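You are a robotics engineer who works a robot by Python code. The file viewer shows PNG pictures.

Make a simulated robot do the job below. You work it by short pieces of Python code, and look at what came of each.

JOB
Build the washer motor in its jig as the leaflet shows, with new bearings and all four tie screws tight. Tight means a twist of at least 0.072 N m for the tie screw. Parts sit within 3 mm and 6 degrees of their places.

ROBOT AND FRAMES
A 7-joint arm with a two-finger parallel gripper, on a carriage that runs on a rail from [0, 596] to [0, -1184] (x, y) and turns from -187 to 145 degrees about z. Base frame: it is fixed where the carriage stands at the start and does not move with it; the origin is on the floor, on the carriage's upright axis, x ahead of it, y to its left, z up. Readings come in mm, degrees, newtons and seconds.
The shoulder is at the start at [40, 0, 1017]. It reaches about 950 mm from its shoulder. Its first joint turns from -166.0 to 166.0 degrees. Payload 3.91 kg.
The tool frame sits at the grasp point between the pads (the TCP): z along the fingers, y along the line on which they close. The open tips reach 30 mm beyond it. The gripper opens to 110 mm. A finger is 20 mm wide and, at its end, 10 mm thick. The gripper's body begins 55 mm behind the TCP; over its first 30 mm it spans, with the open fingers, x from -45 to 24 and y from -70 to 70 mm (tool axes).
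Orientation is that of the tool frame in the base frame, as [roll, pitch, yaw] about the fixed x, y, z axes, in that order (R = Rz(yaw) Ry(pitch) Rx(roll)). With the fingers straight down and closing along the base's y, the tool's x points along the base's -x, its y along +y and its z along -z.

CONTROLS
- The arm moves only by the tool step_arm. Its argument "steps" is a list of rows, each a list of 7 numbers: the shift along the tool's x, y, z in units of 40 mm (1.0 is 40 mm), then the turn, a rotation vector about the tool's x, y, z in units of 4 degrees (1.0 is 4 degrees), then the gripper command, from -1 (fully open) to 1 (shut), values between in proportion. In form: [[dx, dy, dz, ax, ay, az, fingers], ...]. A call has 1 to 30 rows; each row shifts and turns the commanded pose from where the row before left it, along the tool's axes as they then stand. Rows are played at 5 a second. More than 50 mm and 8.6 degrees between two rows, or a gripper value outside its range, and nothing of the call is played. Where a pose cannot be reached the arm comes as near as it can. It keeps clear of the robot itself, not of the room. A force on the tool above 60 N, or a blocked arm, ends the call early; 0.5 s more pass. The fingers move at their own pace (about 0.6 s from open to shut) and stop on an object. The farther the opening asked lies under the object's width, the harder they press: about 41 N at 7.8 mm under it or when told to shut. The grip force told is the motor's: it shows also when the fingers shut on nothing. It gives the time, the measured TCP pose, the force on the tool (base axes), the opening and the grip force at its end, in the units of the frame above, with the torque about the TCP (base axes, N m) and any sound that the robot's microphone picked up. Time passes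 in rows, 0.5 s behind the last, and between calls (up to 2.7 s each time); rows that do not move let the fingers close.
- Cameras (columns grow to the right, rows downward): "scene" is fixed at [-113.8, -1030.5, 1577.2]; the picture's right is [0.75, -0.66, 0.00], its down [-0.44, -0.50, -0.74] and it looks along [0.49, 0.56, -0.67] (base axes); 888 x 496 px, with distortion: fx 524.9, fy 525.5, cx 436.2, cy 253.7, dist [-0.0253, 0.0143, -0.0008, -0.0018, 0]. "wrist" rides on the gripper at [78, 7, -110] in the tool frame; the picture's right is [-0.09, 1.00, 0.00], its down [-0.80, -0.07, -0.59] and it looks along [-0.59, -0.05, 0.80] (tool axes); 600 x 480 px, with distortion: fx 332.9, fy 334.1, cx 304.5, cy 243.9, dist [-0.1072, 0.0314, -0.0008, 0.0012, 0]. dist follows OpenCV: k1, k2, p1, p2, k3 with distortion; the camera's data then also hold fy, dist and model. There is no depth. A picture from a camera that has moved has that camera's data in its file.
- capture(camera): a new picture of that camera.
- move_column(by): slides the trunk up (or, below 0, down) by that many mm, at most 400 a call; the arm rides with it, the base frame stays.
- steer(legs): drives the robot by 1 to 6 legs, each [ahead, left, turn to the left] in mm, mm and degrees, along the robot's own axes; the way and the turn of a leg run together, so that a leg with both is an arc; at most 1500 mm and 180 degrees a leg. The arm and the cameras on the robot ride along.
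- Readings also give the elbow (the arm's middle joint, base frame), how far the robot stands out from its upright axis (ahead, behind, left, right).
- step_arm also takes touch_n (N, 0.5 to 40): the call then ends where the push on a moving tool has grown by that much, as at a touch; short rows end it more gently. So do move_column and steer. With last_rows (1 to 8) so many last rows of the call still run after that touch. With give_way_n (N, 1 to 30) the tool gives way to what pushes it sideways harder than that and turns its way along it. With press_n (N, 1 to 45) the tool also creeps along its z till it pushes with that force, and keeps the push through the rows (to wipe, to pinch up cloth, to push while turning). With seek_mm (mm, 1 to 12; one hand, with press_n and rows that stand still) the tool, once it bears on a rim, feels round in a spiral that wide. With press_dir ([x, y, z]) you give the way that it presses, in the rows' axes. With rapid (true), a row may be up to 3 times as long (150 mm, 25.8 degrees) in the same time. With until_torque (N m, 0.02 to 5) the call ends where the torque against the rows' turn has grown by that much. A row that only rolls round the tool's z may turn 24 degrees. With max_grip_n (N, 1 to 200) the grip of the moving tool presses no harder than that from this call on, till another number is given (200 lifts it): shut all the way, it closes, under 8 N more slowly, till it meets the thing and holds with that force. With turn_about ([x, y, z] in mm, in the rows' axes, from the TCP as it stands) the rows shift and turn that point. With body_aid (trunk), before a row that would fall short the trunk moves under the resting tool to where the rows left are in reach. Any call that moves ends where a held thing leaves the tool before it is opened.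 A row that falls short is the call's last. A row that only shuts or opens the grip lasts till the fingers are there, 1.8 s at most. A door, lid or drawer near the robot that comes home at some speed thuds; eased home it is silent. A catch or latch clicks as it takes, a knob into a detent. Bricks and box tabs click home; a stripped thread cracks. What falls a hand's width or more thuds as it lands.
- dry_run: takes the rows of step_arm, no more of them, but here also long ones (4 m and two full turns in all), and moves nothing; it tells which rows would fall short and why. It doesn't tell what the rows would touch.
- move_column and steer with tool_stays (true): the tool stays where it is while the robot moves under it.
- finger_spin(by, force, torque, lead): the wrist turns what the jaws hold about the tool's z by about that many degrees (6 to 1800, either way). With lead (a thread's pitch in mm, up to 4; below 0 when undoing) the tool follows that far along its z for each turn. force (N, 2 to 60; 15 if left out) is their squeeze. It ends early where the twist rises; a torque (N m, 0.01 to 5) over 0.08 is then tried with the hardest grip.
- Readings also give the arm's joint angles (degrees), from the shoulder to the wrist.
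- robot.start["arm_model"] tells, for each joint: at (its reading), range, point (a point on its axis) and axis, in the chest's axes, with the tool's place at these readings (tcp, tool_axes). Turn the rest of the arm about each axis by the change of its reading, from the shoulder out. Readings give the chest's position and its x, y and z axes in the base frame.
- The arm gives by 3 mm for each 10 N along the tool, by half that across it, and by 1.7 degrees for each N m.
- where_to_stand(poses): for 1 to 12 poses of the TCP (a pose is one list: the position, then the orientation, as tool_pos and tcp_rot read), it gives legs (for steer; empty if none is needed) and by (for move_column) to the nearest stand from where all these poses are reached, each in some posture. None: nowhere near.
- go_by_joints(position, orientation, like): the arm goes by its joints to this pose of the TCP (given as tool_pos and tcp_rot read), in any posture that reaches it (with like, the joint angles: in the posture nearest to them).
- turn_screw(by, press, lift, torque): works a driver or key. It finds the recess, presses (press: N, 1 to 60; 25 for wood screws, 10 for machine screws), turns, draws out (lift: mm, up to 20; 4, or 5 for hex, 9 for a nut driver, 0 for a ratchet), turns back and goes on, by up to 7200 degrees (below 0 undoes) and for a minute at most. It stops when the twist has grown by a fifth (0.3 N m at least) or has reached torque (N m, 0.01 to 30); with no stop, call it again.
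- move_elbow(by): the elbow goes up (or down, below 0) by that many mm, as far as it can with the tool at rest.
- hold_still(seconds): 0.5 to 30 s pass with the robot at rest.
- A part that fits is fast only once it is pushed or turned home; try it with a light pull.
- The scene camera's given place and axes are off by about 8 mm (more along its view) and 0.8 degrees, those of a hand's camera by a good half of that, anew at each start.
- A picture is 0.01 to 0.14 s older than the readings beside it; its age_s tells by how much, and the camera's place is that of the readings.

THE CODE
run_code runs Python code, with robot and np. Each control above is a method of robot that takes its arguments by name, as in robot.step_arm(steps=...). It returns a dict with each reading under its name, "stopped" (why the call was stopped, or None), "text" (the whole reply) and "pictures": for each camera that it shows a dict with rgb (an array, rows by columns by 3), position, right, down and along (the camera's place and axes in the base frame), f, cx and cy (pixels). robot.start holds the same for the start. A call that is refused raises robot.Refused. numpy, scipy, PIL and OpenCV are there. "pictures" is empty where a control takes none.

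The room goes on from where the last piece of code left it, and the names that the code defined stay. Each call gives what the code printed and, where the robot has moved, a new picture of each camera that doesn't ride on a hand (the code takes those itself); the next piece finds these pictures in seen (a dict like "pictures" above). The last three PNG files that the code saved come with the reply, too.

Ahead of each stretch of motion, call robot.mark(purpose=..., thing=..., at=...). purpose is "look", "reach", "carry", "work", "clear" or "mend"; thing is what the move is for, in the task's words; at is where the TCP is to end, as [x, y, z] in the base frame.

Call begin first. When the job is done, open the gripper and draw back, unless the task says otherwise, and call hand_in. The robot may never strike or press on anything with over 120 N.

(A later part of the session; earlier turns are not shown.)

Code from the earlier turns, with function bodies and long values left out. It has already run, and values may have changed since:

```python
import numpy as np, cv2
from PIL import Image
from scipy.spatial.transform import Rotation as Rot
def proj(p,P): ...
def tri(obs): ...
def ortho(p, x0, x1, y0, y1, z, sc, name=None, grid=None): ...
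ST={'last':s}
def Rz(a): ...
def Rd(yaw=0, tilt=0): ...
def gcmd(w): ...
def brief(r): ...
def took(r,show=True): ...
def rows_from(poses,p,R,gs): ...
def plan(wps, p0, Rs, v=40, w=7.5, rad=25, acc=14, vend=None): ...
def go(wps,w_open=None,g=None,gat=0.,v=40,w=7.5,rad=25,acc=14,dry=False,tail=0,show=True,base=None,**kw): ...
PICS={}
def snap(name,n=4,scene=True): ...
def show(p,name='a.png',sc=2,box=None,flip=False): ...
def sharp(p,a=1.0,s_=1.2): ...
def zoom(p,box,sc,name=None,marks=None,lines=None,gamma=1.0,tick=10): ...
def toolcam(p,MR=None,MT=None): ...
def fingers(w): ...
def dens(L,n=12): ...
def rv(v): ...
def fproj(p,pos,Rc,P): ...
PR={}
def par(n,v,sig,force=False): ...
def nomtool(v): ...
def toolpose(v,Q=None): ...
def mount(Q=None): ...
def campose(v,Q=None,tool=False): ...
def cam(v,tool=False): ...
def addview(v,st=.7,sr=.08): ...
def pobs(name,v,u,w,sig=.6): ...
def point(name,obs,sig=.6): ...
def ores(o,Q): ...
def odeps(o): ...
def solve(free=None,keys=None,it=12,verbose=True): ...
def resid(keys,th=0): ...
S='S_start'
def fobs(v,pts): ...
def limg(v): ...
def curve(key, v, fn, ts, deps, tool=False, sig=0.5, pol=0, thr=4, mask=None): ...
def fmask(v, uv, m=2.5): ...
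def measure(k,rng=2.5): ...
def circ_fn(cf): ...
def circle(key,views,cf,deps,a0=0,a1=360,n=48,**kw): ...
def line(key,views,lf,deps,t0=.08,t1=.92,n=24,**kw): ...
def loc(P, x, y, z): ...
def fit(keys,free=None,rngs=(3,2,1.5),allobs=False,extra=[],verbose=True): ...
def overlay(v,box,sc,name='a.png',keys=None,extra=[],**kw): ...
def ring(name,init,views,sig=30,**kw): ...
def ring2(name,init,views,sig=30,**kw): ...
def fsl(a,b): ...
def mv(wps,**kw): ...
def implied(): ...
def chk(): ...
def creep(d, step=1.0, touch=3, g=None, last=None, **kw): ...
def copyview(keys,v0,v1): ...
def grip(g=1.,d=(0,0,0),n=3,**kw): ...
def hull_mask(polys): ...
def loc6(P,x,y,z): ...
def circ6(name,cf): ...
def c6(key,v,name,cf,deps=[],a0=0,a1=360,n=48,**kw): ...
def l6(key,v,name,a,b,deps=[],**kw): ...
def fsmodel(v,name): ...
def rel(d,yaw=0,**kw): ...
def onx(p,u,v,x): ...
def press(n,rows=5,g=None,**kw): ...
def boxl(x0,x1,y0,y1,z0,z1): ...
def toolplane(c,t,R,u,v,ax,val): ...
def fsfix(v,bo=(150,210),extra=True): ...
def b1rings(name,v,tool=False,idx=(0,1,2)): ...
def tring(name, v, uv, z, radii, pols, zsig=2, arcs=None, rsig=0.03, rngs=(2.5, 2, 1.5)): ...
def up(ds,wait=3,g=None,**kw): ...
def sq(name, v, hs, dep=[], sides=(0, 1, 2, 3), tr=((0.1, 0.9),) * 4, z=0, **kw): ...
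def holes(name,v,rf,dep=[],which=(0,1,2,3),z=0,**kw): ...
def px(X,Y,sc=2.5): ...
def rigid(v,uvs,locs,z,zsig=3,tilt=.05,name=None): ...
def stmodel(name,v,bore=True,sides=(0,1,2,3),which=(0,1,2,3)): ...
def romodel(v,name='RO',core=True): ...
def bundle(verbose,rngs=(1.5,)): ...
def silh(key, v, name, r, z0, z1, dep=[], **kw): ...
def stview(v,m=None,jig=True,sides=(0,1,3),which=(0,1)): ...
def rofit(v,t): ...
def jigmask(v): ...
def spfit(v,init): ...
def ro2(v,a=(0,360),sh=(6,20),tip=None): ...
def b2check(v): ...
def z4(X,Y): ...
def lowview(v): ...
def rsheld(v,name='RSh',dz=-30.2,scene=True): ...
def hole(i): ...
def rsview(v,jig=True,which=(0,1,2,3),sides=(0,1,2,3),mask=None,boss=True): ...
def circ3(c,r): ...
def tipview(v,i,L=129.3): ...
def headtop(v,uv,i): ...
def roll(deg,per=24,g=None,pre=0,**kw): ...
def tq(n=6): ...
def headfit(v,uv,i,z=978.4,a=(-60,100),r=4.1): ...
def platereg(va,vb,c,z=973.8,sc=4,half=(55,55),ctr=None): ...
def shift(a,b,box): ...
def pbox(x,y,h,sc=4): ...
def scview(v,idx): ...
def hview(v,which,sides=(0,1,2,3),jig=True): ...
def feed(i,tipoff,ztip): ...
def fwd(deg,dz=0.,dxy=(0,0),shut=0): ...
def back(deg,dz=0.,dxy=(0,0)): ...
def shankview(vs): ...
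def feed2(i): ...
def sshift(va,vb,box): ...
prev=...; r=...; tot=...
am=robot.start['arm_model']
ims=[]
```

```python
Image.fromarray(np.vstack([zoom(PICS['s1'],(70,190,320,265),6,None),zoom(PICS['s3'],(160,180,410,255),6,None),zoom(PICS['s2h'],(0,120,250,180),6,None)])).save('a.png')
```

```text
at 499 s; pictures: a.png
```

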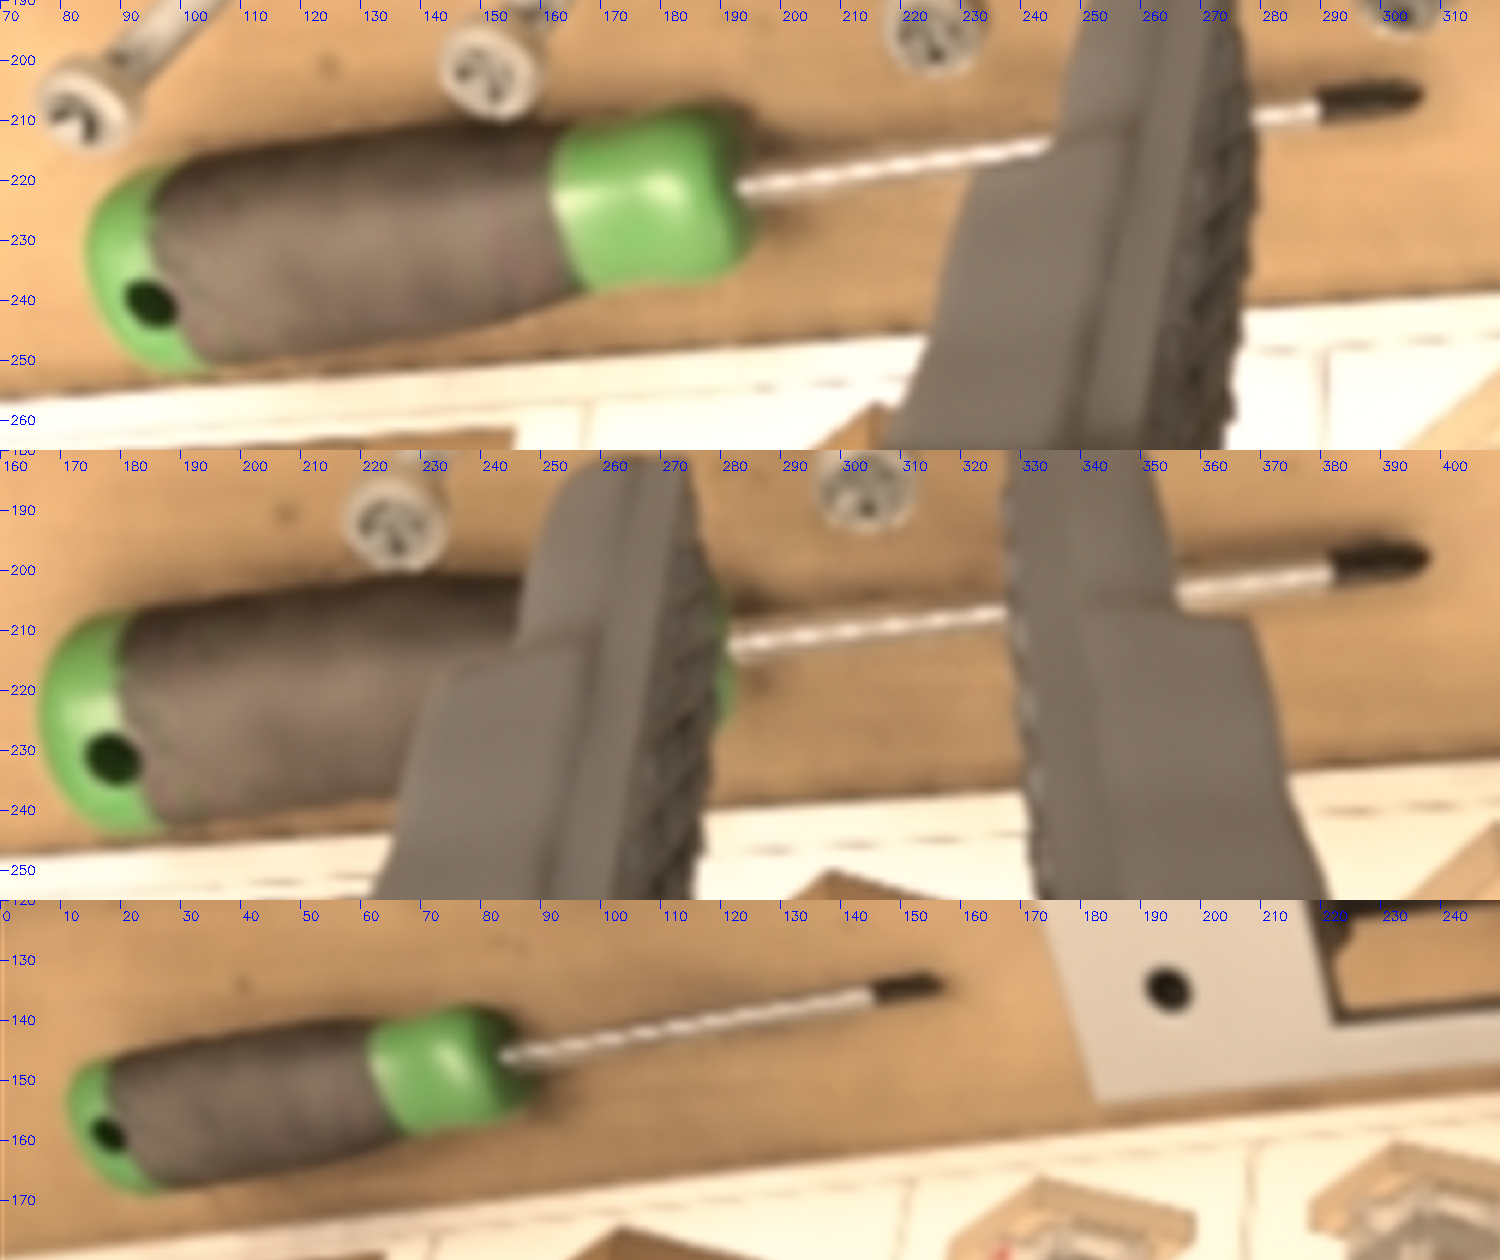

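```python
c1,c3,c2h,cS=cam('s1'),cam('s3'),cam('s2h'),cam(S)
TIP,e=tri([(c1,307.3,205.8),(c3,398.7,197.6),(c2h,157.7,134),(cS,538.3,304.2)]);print('tip',TIP,e)
BLK,e=tri([(c1,290,208),(c3,382,200),(c2h,145.5,135.6),(cS,545,307.8)]);print('blk',BLK,e)
HOL,e=tri([(c1,95,240.7),(c3,178.7,231.5),(c2h,18,159),(cS,625,354)]);print('hole',HOL,e)
# body: origin at tip, local z pointing to the butt
d=np.array([0.05,-1,0.065]);d/=np.linalg.norm(d)
rot=Rot.align_vectors([d],[[0,0,1]])[0].as_rotvec(degrees=True)
par('DRV',[*TIP,*rot],np.array([1,.5,2,2,2,2]),force=True)
SS=[104,110,118,126,135,145,155,165,175,185,192]
par('DRVr',[13,14,13,14,16,17,17.5,17.5,17.5,17.5,17],2,force=True)
def drvsil(v,sg,Q,t,name='DRV',tool=False):
    P=Q[name];Rb=rv(P[3:6]);o=Rb.T@(campose(v,Q,tool)[0]-P[:3]);rr=np.interp(t,SS,Q['DRVr'])
    a=np.arctan2(o[1],o[0])+sg*np.arccos(rr/np.hypot(o[0],o[1]))
    return P[:3]+(Rb@np.stack([rr*np.cos(a),rr*np.sin(a),t])).T
ks=[]
for v in ['s1','s2','s3','s2h','s3h',S]:
    for sg in(-1,1):
        curve('drv%d'%sg,v,lambda Q,t,v=v,sg=sg:drvsil(v,sg,Q,t),np.linspace(105,191,30),['DRV','DRVr']);ks.append(('drv%d'%sg,v))
    if v!='s3h': ks+=silh('drvt',v,'DRV',2.7,5,13)
fit(ks,free=['DRV','DRVr'],rngs=(4,3,2,1.5))
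print(PR['DRV'],rv(PR['DRV'][3:])[:,2],PR['DRVr'])
overlay('s1',(70,190,320,265),6,'a.png');overlay(S,(525,285,690,400),8,'b.png')
```

```text
tip [ 507.82 -627.29  805.3 ] [0.9, 0.53, 0.34, 1.17]
blk [ 507.54 -642.88  807.89] [0.39, 0.15, 0.35, 0.2]
hole [ 509.19 -817.77  832.27] [0.62, 1.01, 1.27, 0.37]
DRV [ 506.82 -627.26  807.05   87.52    4.3    -0.07] +- [0.27 0.38 0.49 0.29 1.39 1.45]
DRVr [13.53 15.02 10.66 15.88 15.96 18.21 18.24 18.38 18.99 18.63 18.22] +- [0.66 0.52 0.47 0.51 0.33 0.29 0.25 0.26 0.23 0.22 0.32]
[ 506.82 -627.26  807.05   87.52    4.3    -0.07] [ 0.05 -1.    0.04] [13.53 15.02 10.66 15.88 15.96 18.21 18.24 18.38 18.99 18.63 18.22]
at 499 s; pictures: a.png, b.png
```

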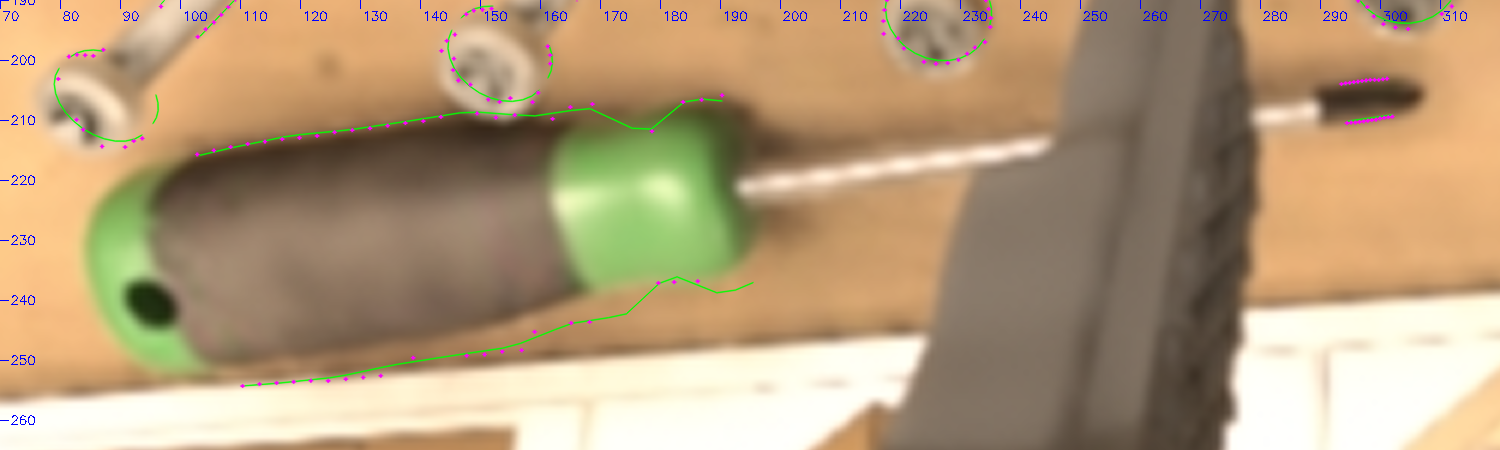

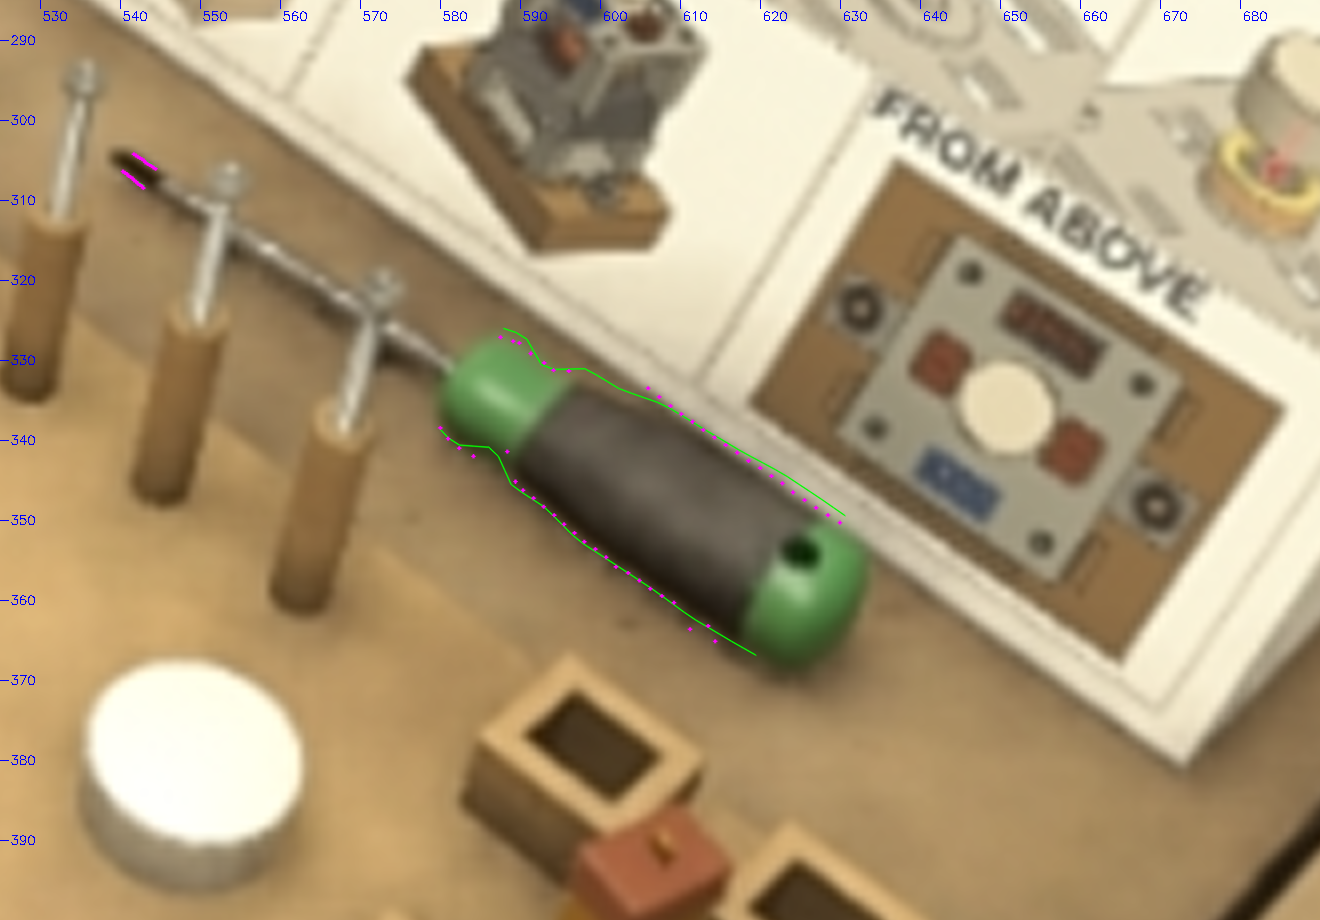

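```python
d=np.array([0.03,-1,0.055]);d/=np.linalg.norm(d)
rot=Rot.align_vectors([d],[[0,0,1]])[0].as_rotvec(degrees=True)
par('DRV',[506.9,-627.3,806.5,*rot],np.array([1,.5,2,2,2,2]),force=True)
par('DRVr',[12,13,12.3,13,15,16.3,16.7,16.7,16.7,16.7,16.3],.8,force=True)
fit(ks,free=['DRV','DRVr'],rngs=(1.5,1.2,1.0))
print(PR['DRV'],rv(PR['DRV'][3:])[:,2],PR['DRVr'])
overlay('s1',(70,190,320,265),6,'a.png');overlay(S,(525,285,690,400),8,'b.png')
zoom(PICS[S],(490,110,790,400),4,'c.png')
```

```text
DRV [ 506.83 -627.36  807.22   86.8     2.47   -0.12] +- [0.27 0.47 0.5  0.29 1.38 1.46]
DRVr [11.91 13.46 12.45 12.84 14.45 15.99 16.52 16.43 16.56 16.61 16.  ] +- [0.55 0.34 0.32 0.34 0.26 0.25 0.23 0.22 0.2  0.21 0.31]
[ 506.83 -627.36  807.22   86.8     2.47   -0.12] [ 0.03 -1.    0.06] [11.91 13.46 12.45 12.84 14.45 15.99 16.52 16.43 16.56 16.61 16.  ]
at 499 s; pictures: a.png, b.png, c.png
```

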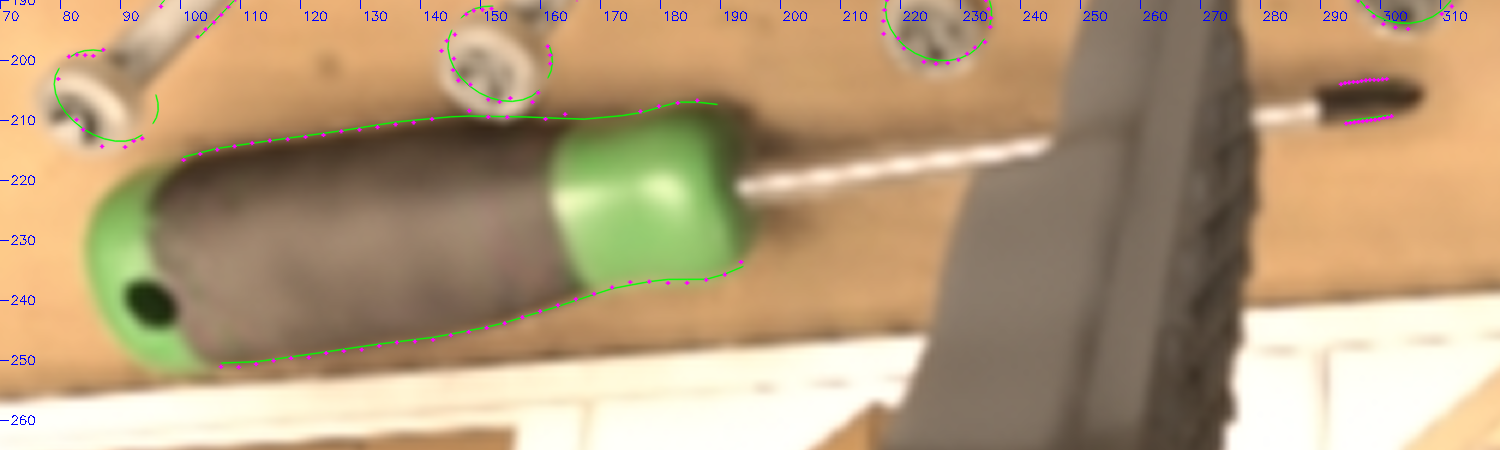

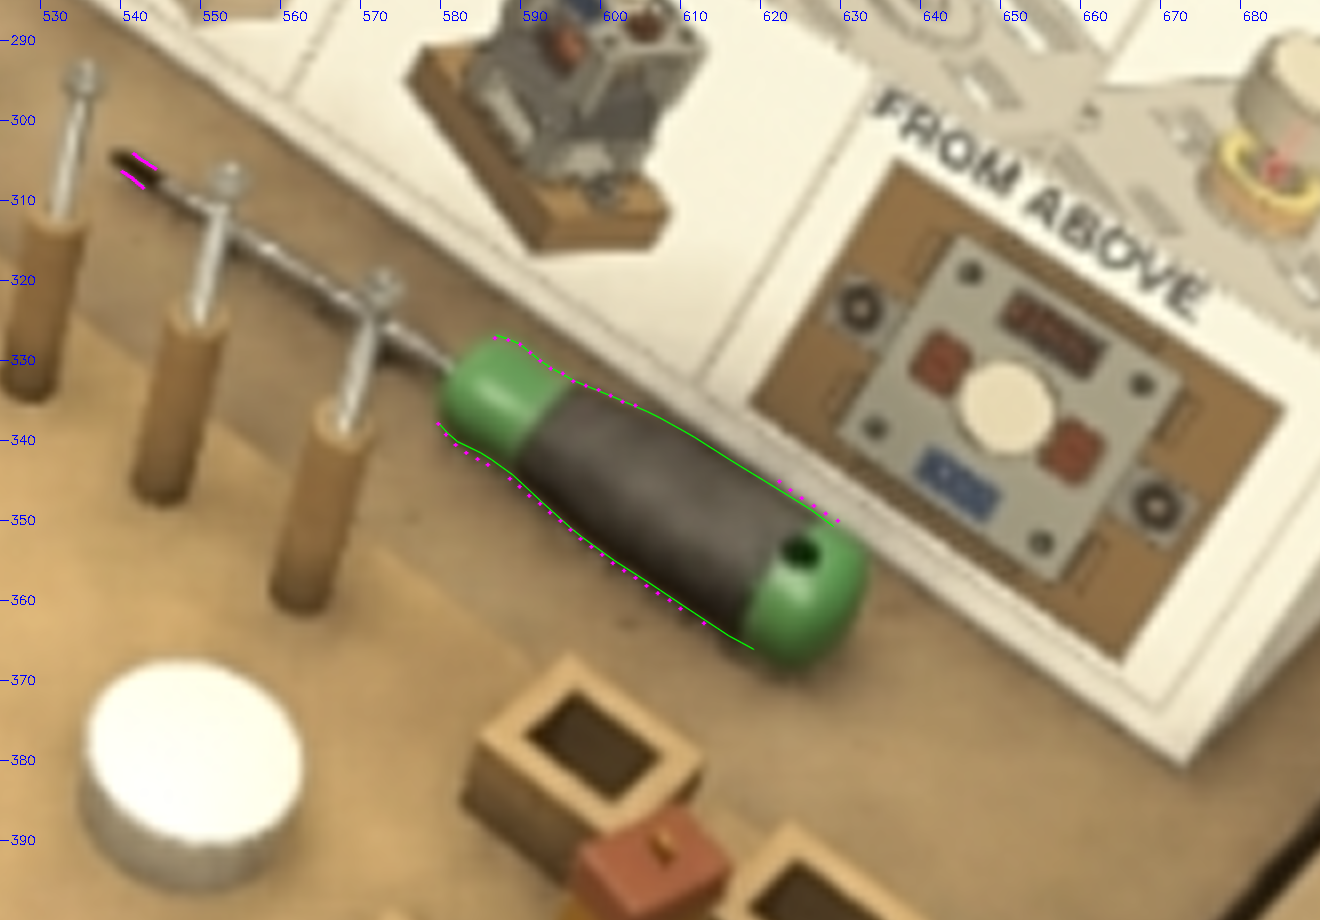

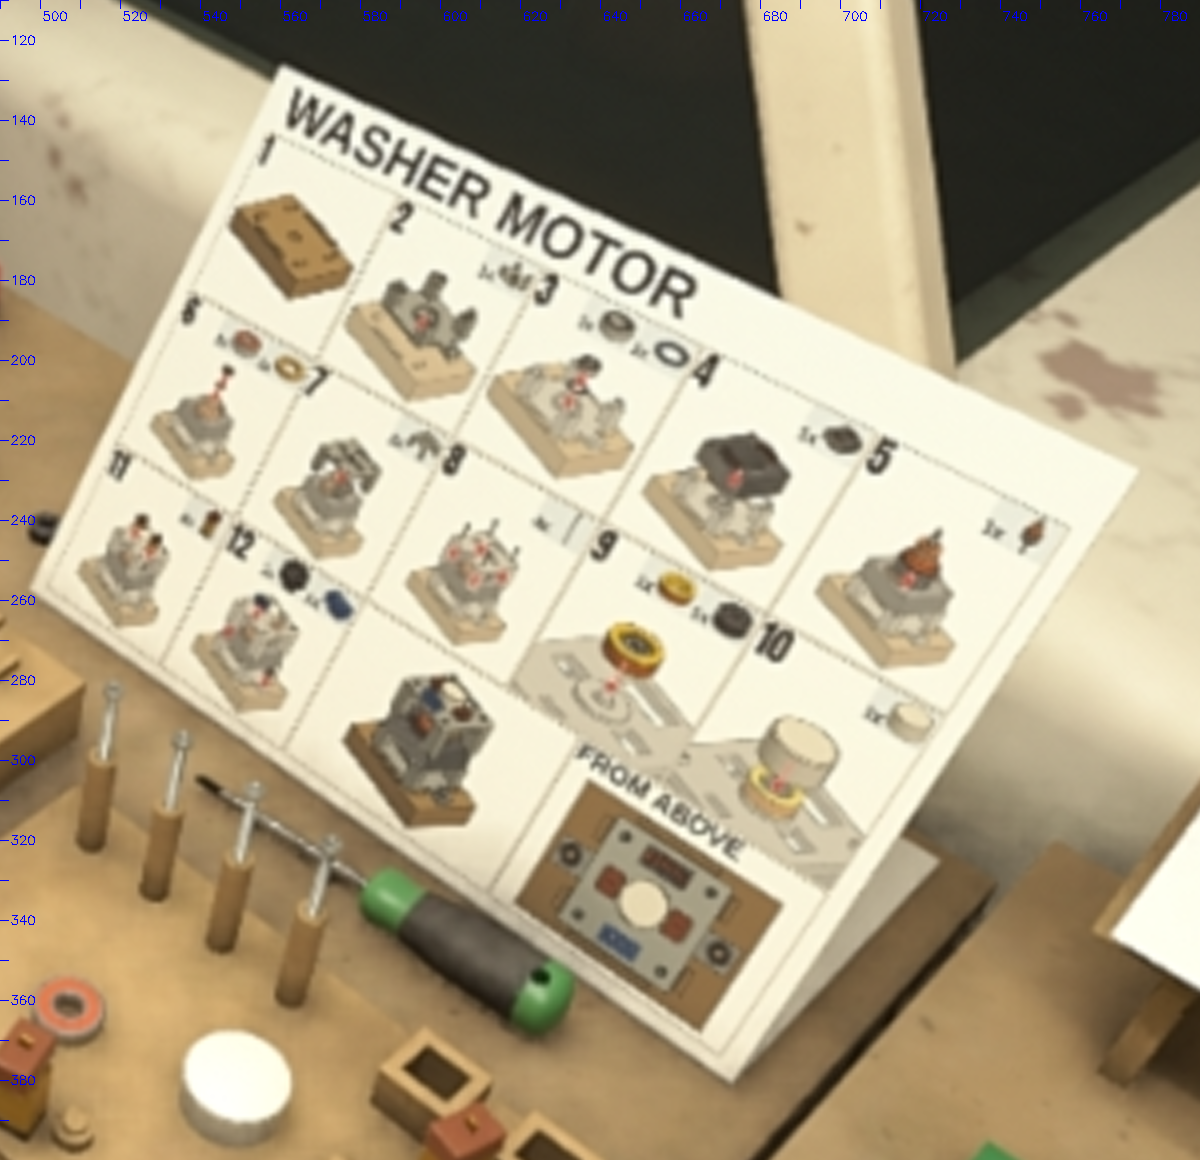

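```python
LP=[]
for a,b in (((651,336),(29,203)),((563.5,254),(171.5,216)),((562.3,202),(207.5,282)),((498,258),(277,150.5))):
    X,e=tri([(cS,*a),(c2h,*b)]);print(X,e);LP.append(X)
X,e=tri([(cS,673,380),(c1,55,259),(c3,123,251)]);print(X,e);LP.append(X)
LP=np.array(LP);A=np.c_[np.ones(len(LP)),LP[:,1]+700,LP[:,2]-800];LF=np.linalg.lstsq(A,LP[:,0],rcond=None)[0];print(LF,A@LF-LP[:,0])
c4=cam('s4')
for nm,a,b in (('boxA far corner+y',(596,366.8),(c4,229.5,160.5)),('boxA far -y',(612.5,380.5),(c4,179.5,165.5)),('tube4',(567.8,337.6),(c4,304.5,153.5))):
    print(nm,tri([(cS,*a),b]))
```

```text
[ 568.06 -828.5   843.58] [0.25, 0.25]
[ 588.21 -609.07  878.1 ] [0.24, 0.24]
[ 631.59 -555.74  953.89] [0.46, 0.46]
[ 547.85 -477.42  801.09] [0.42, 0.42]
[ 544.36 -897.81  807.89] [0.26, 0.49, 0.73]
[543.92   0.01   0.56] [-1.65  0.52  0.14 -0.2   1.19]
boxA far corner+y (array([ 450.31, -799.28,  830.06]), [0.26, 0.26])
boxA far -y (array([ 447.65, -835.42,  832.92]), [1.15, 1.15])
tube4 (array([ 434.76, -742.85,  868.77]), [0.03, 0.03])
at 499 s; pictures: none, as the robot has not moved
```

```python
BETA=53.
ax=rv(PR['DRV'][3:])[:,2];a_=-ax
G=PR['DRV'][:3]+165*ax
n_=np.array([np.sin(np.radians(4)),0,-np.cos(np.radians(4))]);n_-=a_*(n_@a_);n_/=np.linalg.norm(n_)
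zt=np.cos(np.radians(BETA))*a_+np.sin(np.radians(BETA))*n_;xt=-np.sin(np.radians(BETA))*a_+np.cos(np.radians(BETA))*n_;yt=np.cross(zt,xt)
RP=np.stack([xt,yt,zt],1);PP=G-20.5*zt;print(G,PP,RP,np.degrees(Rot.from_matrix(RP@Rd(90,34).T).as_rotvec()))
for nm,q in dict(tipA=(10,-32,30),tipB=(10,32,30),bodyA=(24,55,-55),bodyB=(24,-55,-55),cam=(100,7,-103)).items():
    X=PP+RP@np.array(q);print(nm,X,'leaflet gap',LF@[1,X[1]+700,X[2]-800]-X[0])
DT=np.array([-np.sin(np.radians(BETA)),0,np.cos(np.radians(BETA))]);TT=np.array([0,0,20.5])+165*DT
def usepose(tip,psi):
    R=Rd(psi,-BETA);return (np.array(tip)-R@TT,R)
def dry(poses,base=None):
    p,R=ST['cmd'] if base is None else base;rows=[]
    for q,Rq in poses:
        rows.append([*map(float,R.T@(q-p)/40),*map(float,Rot.from_matrix(R.T@Rq).as_rotvec(degrees=True)/4),ST['g']]);p,R=q,Rq
    print(robot.dry_run(steps=rows)['text'])
ST['cmd']=implied();print(ST['cmd'][0])
pre=[(np.array([465,-560,1045.]),Rd(-100)),(np.array([470,-720,1030.]),Rd(0,10)),(PP-90*zt,RP),(PP,RP),(PP+[0,0,150],RP),(np.array([440,-640,1180.]),Rd(130,-15))]
for i in (3,0,1,2):
    h=hole(i)+[0,0,2]
    dry(pre+[usepose(h+[0,0,20],165),usepose(h,165)]+[usepose(h,a) for a in (150,135,120,105,90,75,60)])
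```

```text
[ 511.31 -792.05  816.33] [ 510.47 -803.49  833.32] [[ 0.06 -1.    0.04]
 [-0.83 -0.03  0.56]
 [-0.56 -0.07 -0.83]] [-0.11 -4.    1.77]
tipA [ 544.24 -794.05  805.14] leaflet gap 1.2178179082078486
tipB [ 480.43 -796.03  800.67] leaflet gap 62.51585424814749
bodyA [ 454.95 -855.8   861.73] leaflet gap 121.19937622625599
bodyB [ 564.63 -852.39  869.4 ] leaflet gap 15.84337626698482
cam [ 505.77 -944.12  862.65] leaflet gap 69.65385029173711
[ 462.06 -516.99 1014.07]
every row is in reach
every row is in reach
every row is in reach
every row is in reach
at 499 s; pictures: scene
```

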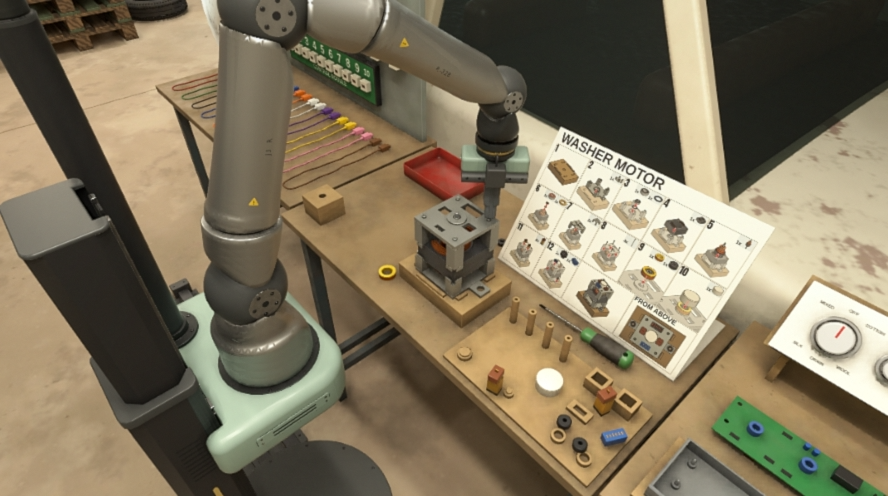

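```python
PP=G-22*zt+[-.5,0,0];TT=np.array([0,0,22.])+165*DT
robot.mark(purpose='reach',thing='screwdriver',at=list(PP))
p0,R0_=ST['cmd']
wps=[(p0+[0,-10,18],Rz(12)@R0_),(np.array([470,-700,1030.]),Rd(-10,5)),(PP-130*zt+[-15,0,0],RP),(PP-55*zt,RP)]
r=mv(wps,w_open=39,gat=.3,rad=25,w=8.4)
chk();p=snap('d1',8);show(p,'a.png',2)
```

```text
t 505.3 pos [502.1, -850.0, 901.4] rot [-175.4, 33.9, -85.8] F [-0.1, 1.4, 1.1] T [-0.02, 0.02, 0.02] w 39.1 gf 0.0 stop None
   > joints allow a turn about the tool's z of: [330.0, -40.0]
t 506.3 pos [507.3, -834.0, 878.8] rot [-175.3, 33.9, -85.9] F [0.3, 0.7, 0.0] T [-0.01, 0.02, 0.03] w 39.1 gf 0.1 stop None
   > joints allow a turn about the tool's z of: [330.0, -50.0]
  cmd [ 507.68 -835.03  880.14] pic-cmd [-0.33  1.17 -2.12] rot [ 0.03  0.15 -0.03] read-cmd [-0.38  1.03 -1.34]
at 506 s; pictures: scene, a.png
```

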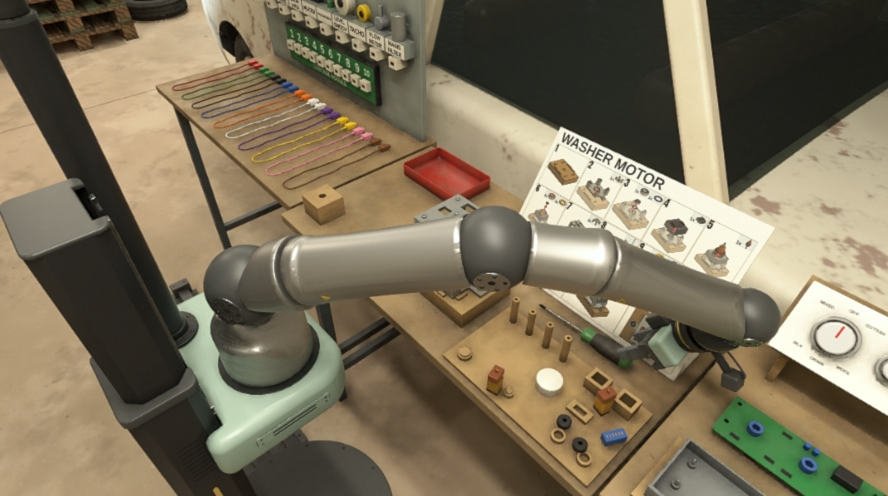

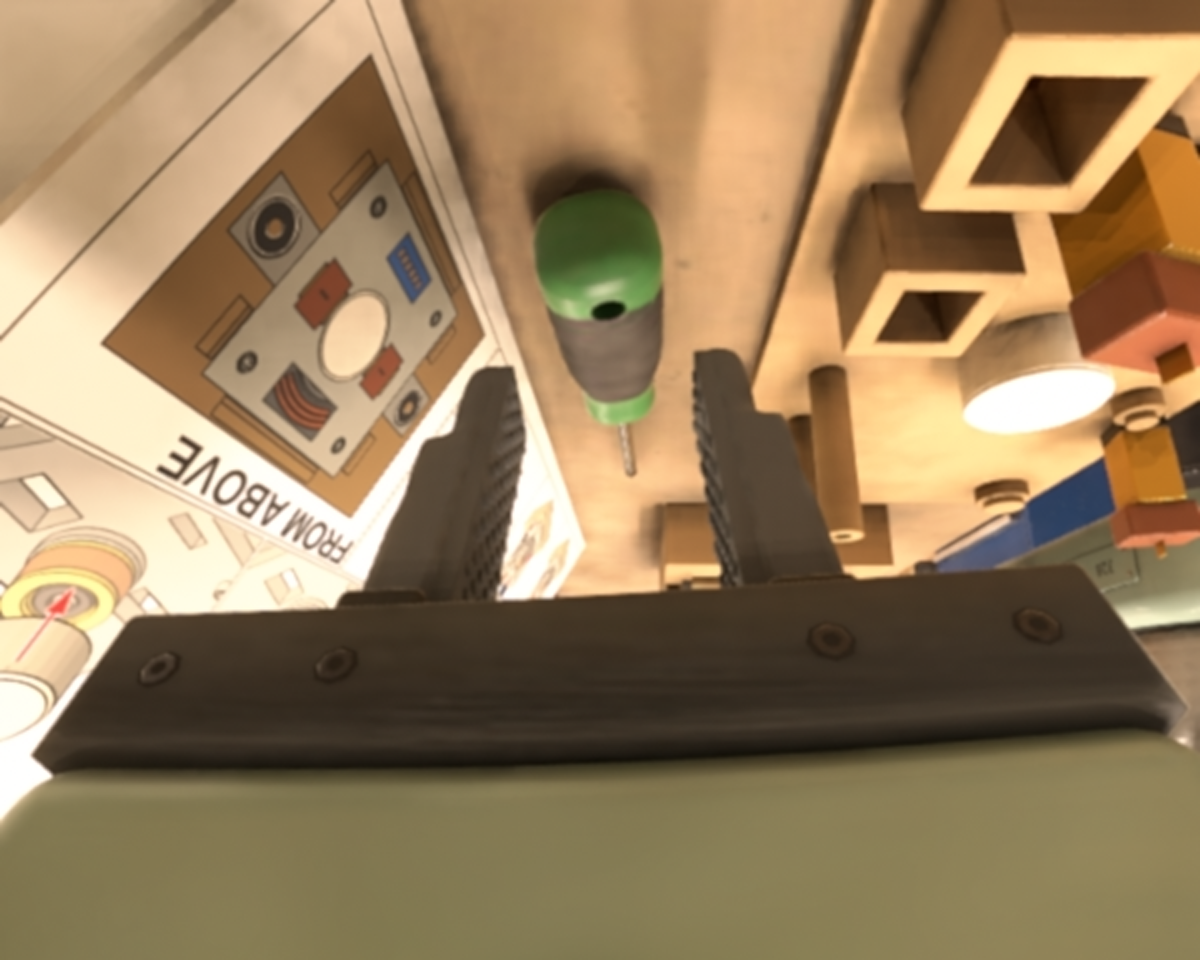

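```python
addview('d1')
def drvlines(v,name='DRV',tool=False):
    P=PR[name];Rb=rv(P[3:6]);a=np.linspace(0,2*np.pi,40);c=cam(v,tool);L=[]
    for s_,r_ in ((0,.5),(8,2.8),(100,2.8),(110,13.4),(155,16.5),(188,16.5)):
        L.append(proj(c,P[:3]+(Rb@np.stack([r_*np.cos(a),r_*np.sin(a),np.full(40,s_)])).T))
    return L
zoom(PICS['d1'],(220,70,390,260),6,'a.png',lines=drvlines('d1')+[(proj(cam('d1'),circ3(HOL,3)),(255,0,0))],gamma=.8)
```

```text
at 506 s; pictures: a.png
```

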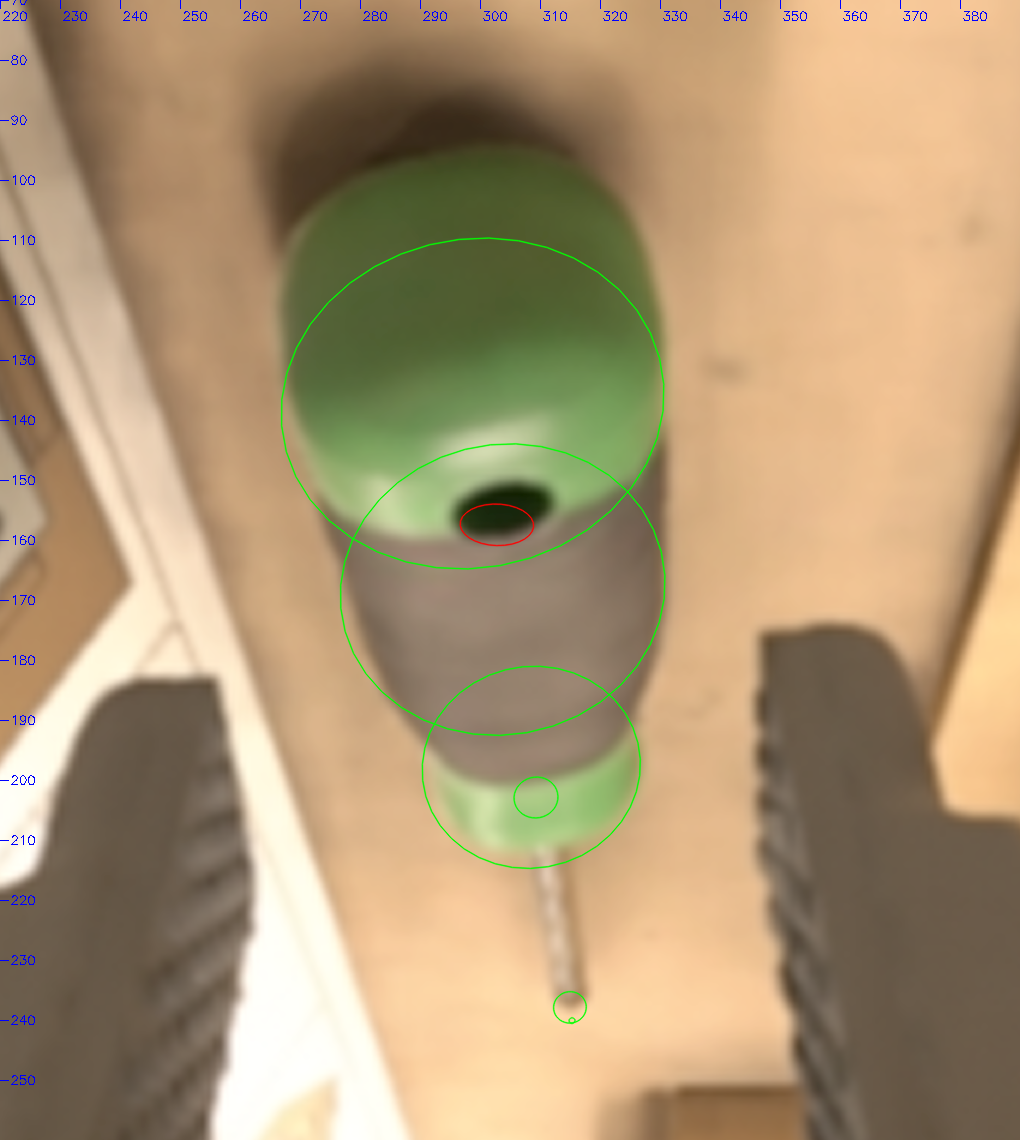

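```python
t,R=implied();ST['cmd']=(t,R)
r=creep(PP+[0.4,0,-0.3]-t,step=5,touch=4)
p=snap('d2',4,scene=False)
if not r['stopped']:
    r=grip(1.0,n=4)
    chk();p=snap('d3',8)
show(p,'a.png',2)
```

```text
t 509.1 pos [512.6, -805.5, 834.7] rot [-175.3, 33.9, -85.9] F [-0.8, 0.3, 0.5] T [-0.02, -0.02, 0.0] w 39.1 gf 0.0 stop None
   > joints allow a turn about the tool's z of: [340.0, -60.0]
t 510.3 pos [512.5, -805.7, 834.7] rot [-175.3, 33.9, -85.9] F [-0.3, -0.1, -0.6] T [0.04, 0.05, 0.04] w 32.3 gf 40.5 stop None
   > mean force: [-0.17, -0.06, -0.34]
   > joints allow a turn about the tool's z of: [340.0, -60.0]
  cmd [ 510.31 -804.33  834.26] pic-cmd [ 2.2  -0.71  0.14] rot [-0.09  0.1  -0.02] read-cmd [ 2.19 -1.37  0.44]
at 510 s; pictures: scene, a.png
```

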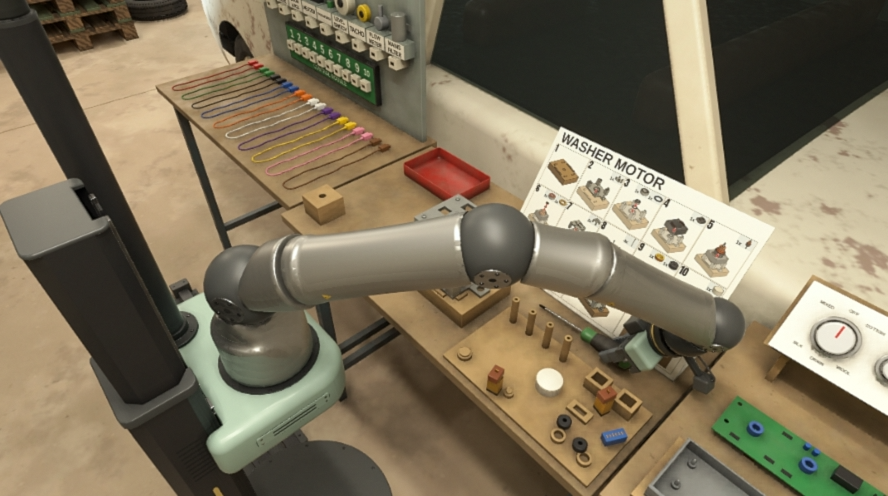

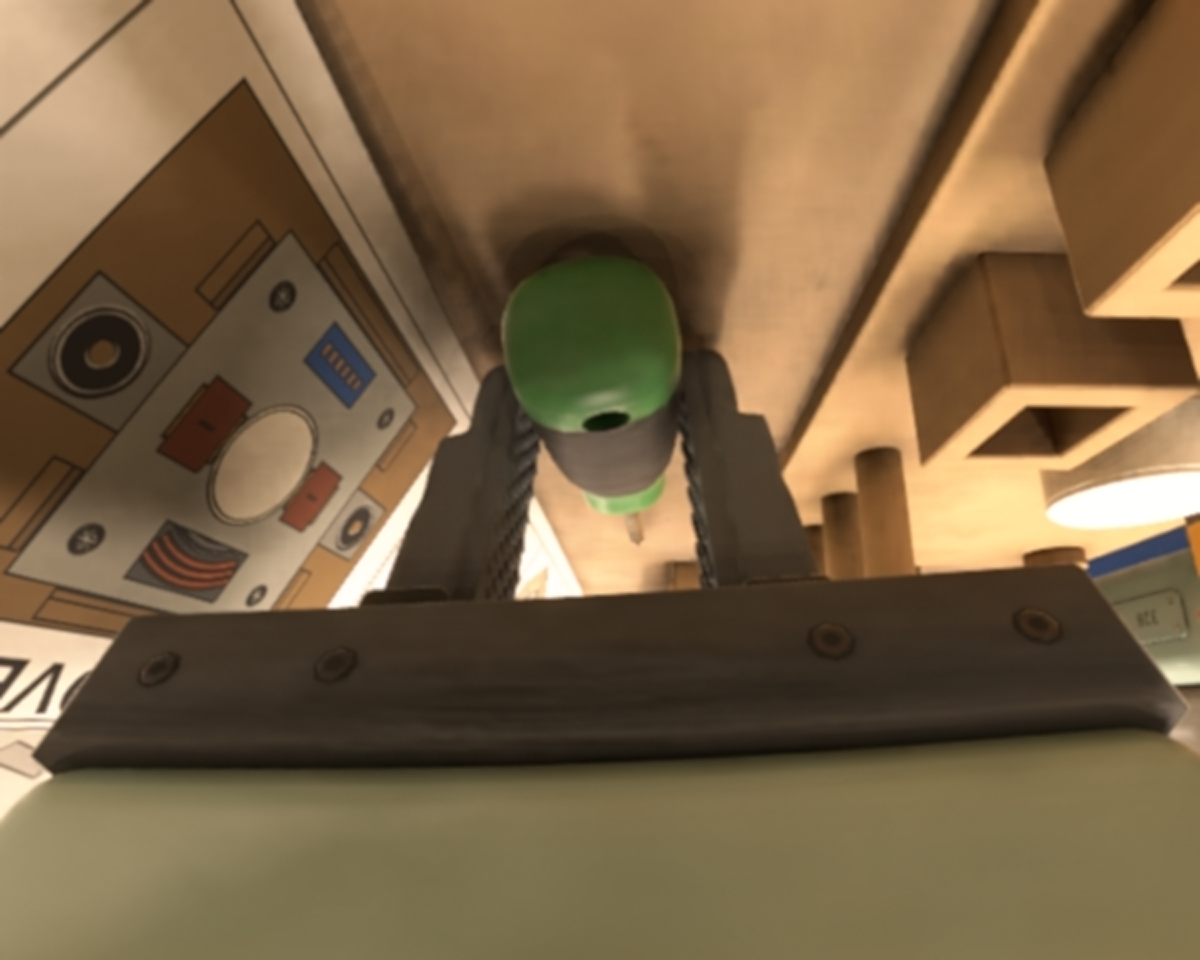

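```python
DPICK=implied();DCMD=ST['cmd']
ims=[]
for v in ['s2k','s3k4','s3k5','d0']:
    if 'v_'+v not in PR: addview(v)
for i,vs in ((0,['t5','s4l','s2i']),(2,['s2k','s4i','s4h2']),(1,['s3k4','s3k5','s4l']),(3,['s4m','s4l','d0'])):
    row=[]
    for v in vs:
        h=hole(i);o=ortho(cam(v),h[0]-7,h[0]+7,h[1]-7,h[1]+7,978,24).astype(float)
        g=o.mean(2);lo,hi=np.percentile(g[80:256,80:256],[1,99]);o=np.clip((o-lo)/(hi-lo+1)*220+20,0,255).astype(np.uint8).copy()
        cv2.putText(o,'h%d %s'%(i,v),(5,20),0,.7,(255,0,0),2);row.append(o)
    ims.append(np.hstack(row))
Image.fromarray(np.vstack(ims)).save('a.png')
zoom(PICS['d3'],(295,240,345,290),16,'b.png',tick=5)
```

```text
at 510 s; pictures: a.png, b.png
```

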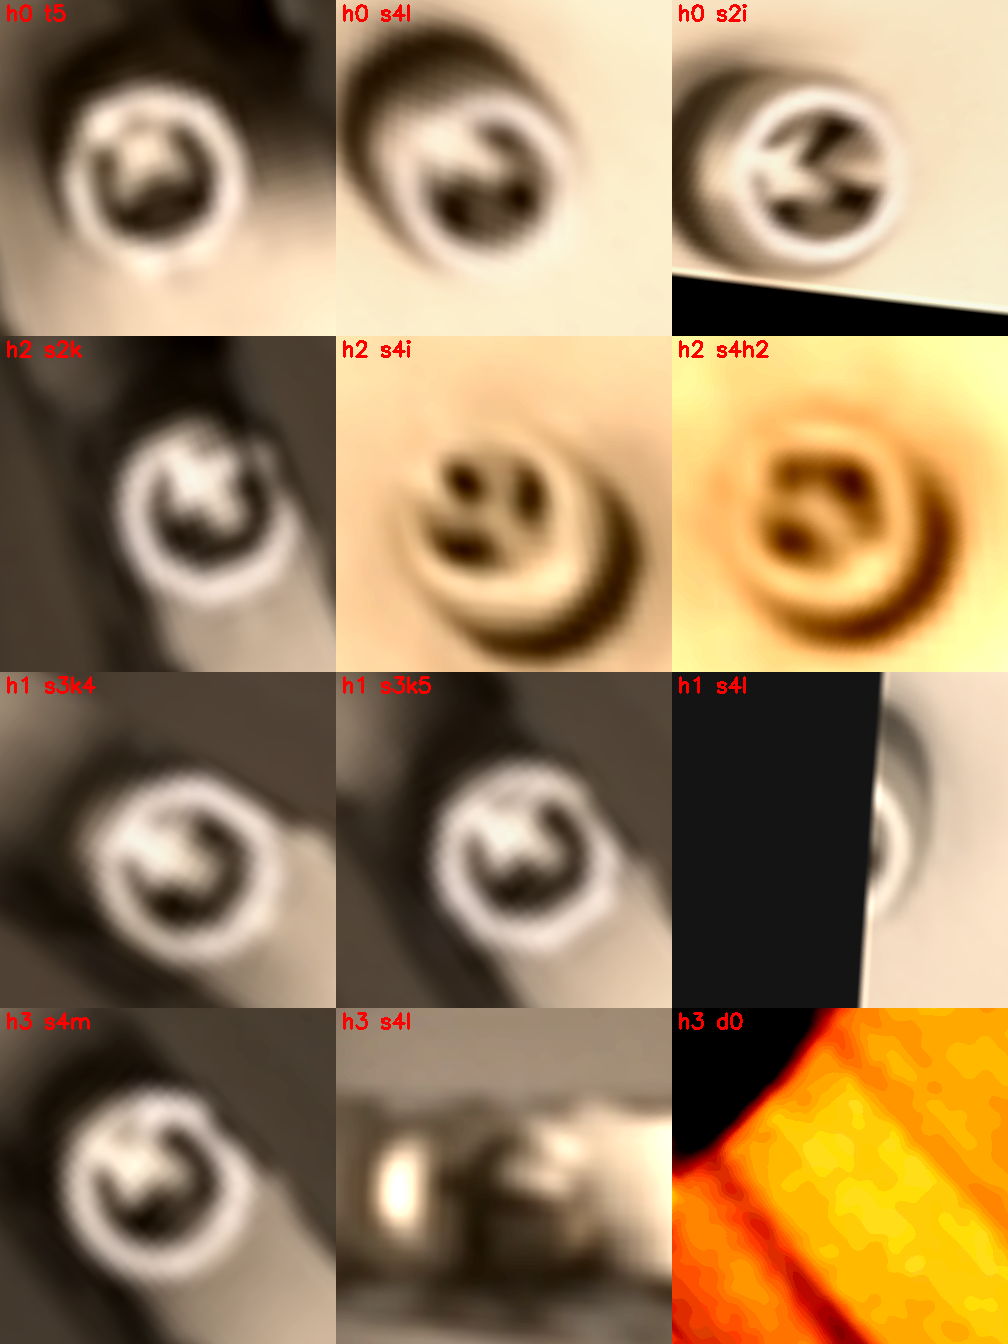

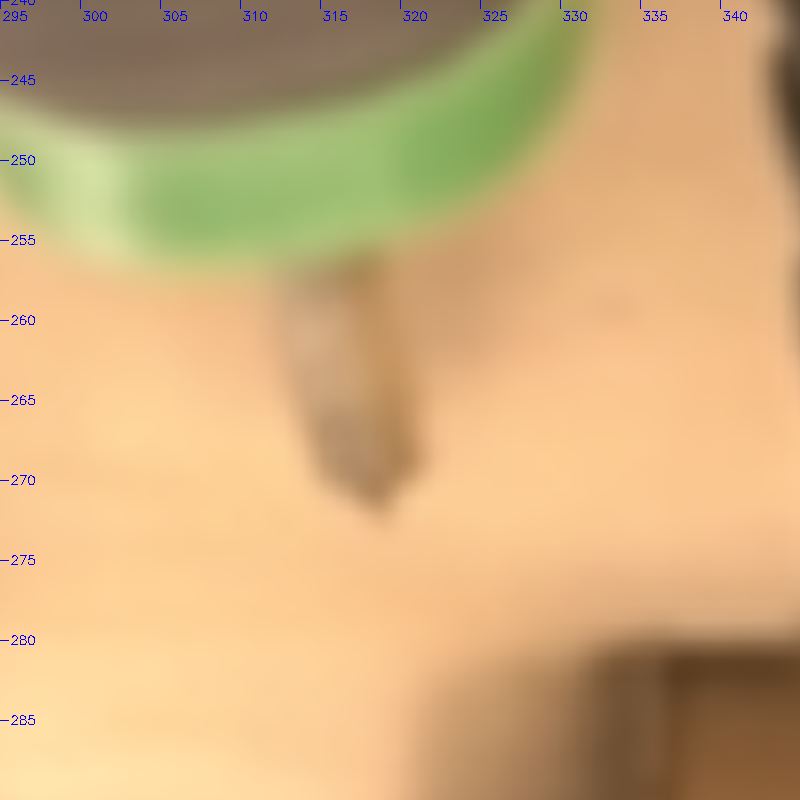

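```python
HT=978.3
def head(i): h=hole(i);return np.array([h[0],h[1],HT])
p0,R0_=ST['cmd']
wps=[(p0+[-4,0,70],R0_),(np.array([480,-730,1080.]),Rd(112,2)),(np.array([462,-580,1185.]),Rd(146,-38)),usepose(head(3)+[0,0,14],160)]
poses,tt=plan(wps,p0,R0_,40,7.5,30,14)
for q,Rq in poses[::2]: print(np.round(q),np.round(q+Rq@TT))
print(len(poses))
```

```text
[ 510. -804.  841.] [ 506. -627.  814.]
[ 507. -803.  894.] [ 503. -626.  866.]
[ 498. -782.  958.] [ 478. -613.  901.]
[ 488. -753. 1027.] [ 449. -604.  934.]
[ 479. -720. 1085.] [ 427. -599.  963.]
[ 474. -679. 1116.] [ 422. -588.  971.]
[ 469. -637. 1145.] [ 424. -577.  982.]
[ 464. -596. 1173.] [ 433. -568.  999.]
[ 455. -548. 1178.] [ 448. -543. 1000.]
[ 447. -513. 1171.] [ 461. -518.  993.]
20
at 510 s; pictures: none, as the robot has not moved
```

```python
wps[2]=(np.array([462,-580,1197.]),Rd(146,-38))
robot.mark(purpose='carry',thing='screwdriver',at=list(wps[-1][0]))
r=mv(wps,rad=30);print(r['joint angles'])
chk();p=snap('d4',8);show(p,'a.png',2)
```

```text
t 514.8 pos [444.7, -511.2, 1171.7] rot [-179.6, -53.2, -20.5] F [0.1, -0.6, -0.8] T [0.03, 0.01, 0.03] w 32.3 gf 40.6 stop None
   > joints allow a turn about the tool's z of: [20.0, -60.0]
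[27.3, -21.4, 16.4, 131.9, -11.0, 16.5, -159.5]
  cmd [ 445.96 -508.98 1170.54] pic-cmd [-1.02 -1.33  0.69] rot [ 0.03 -0.21 -0.24] read-cmd [-1.26 -2.22  1.16]
at 515 s; pictures: scene, a.png
```

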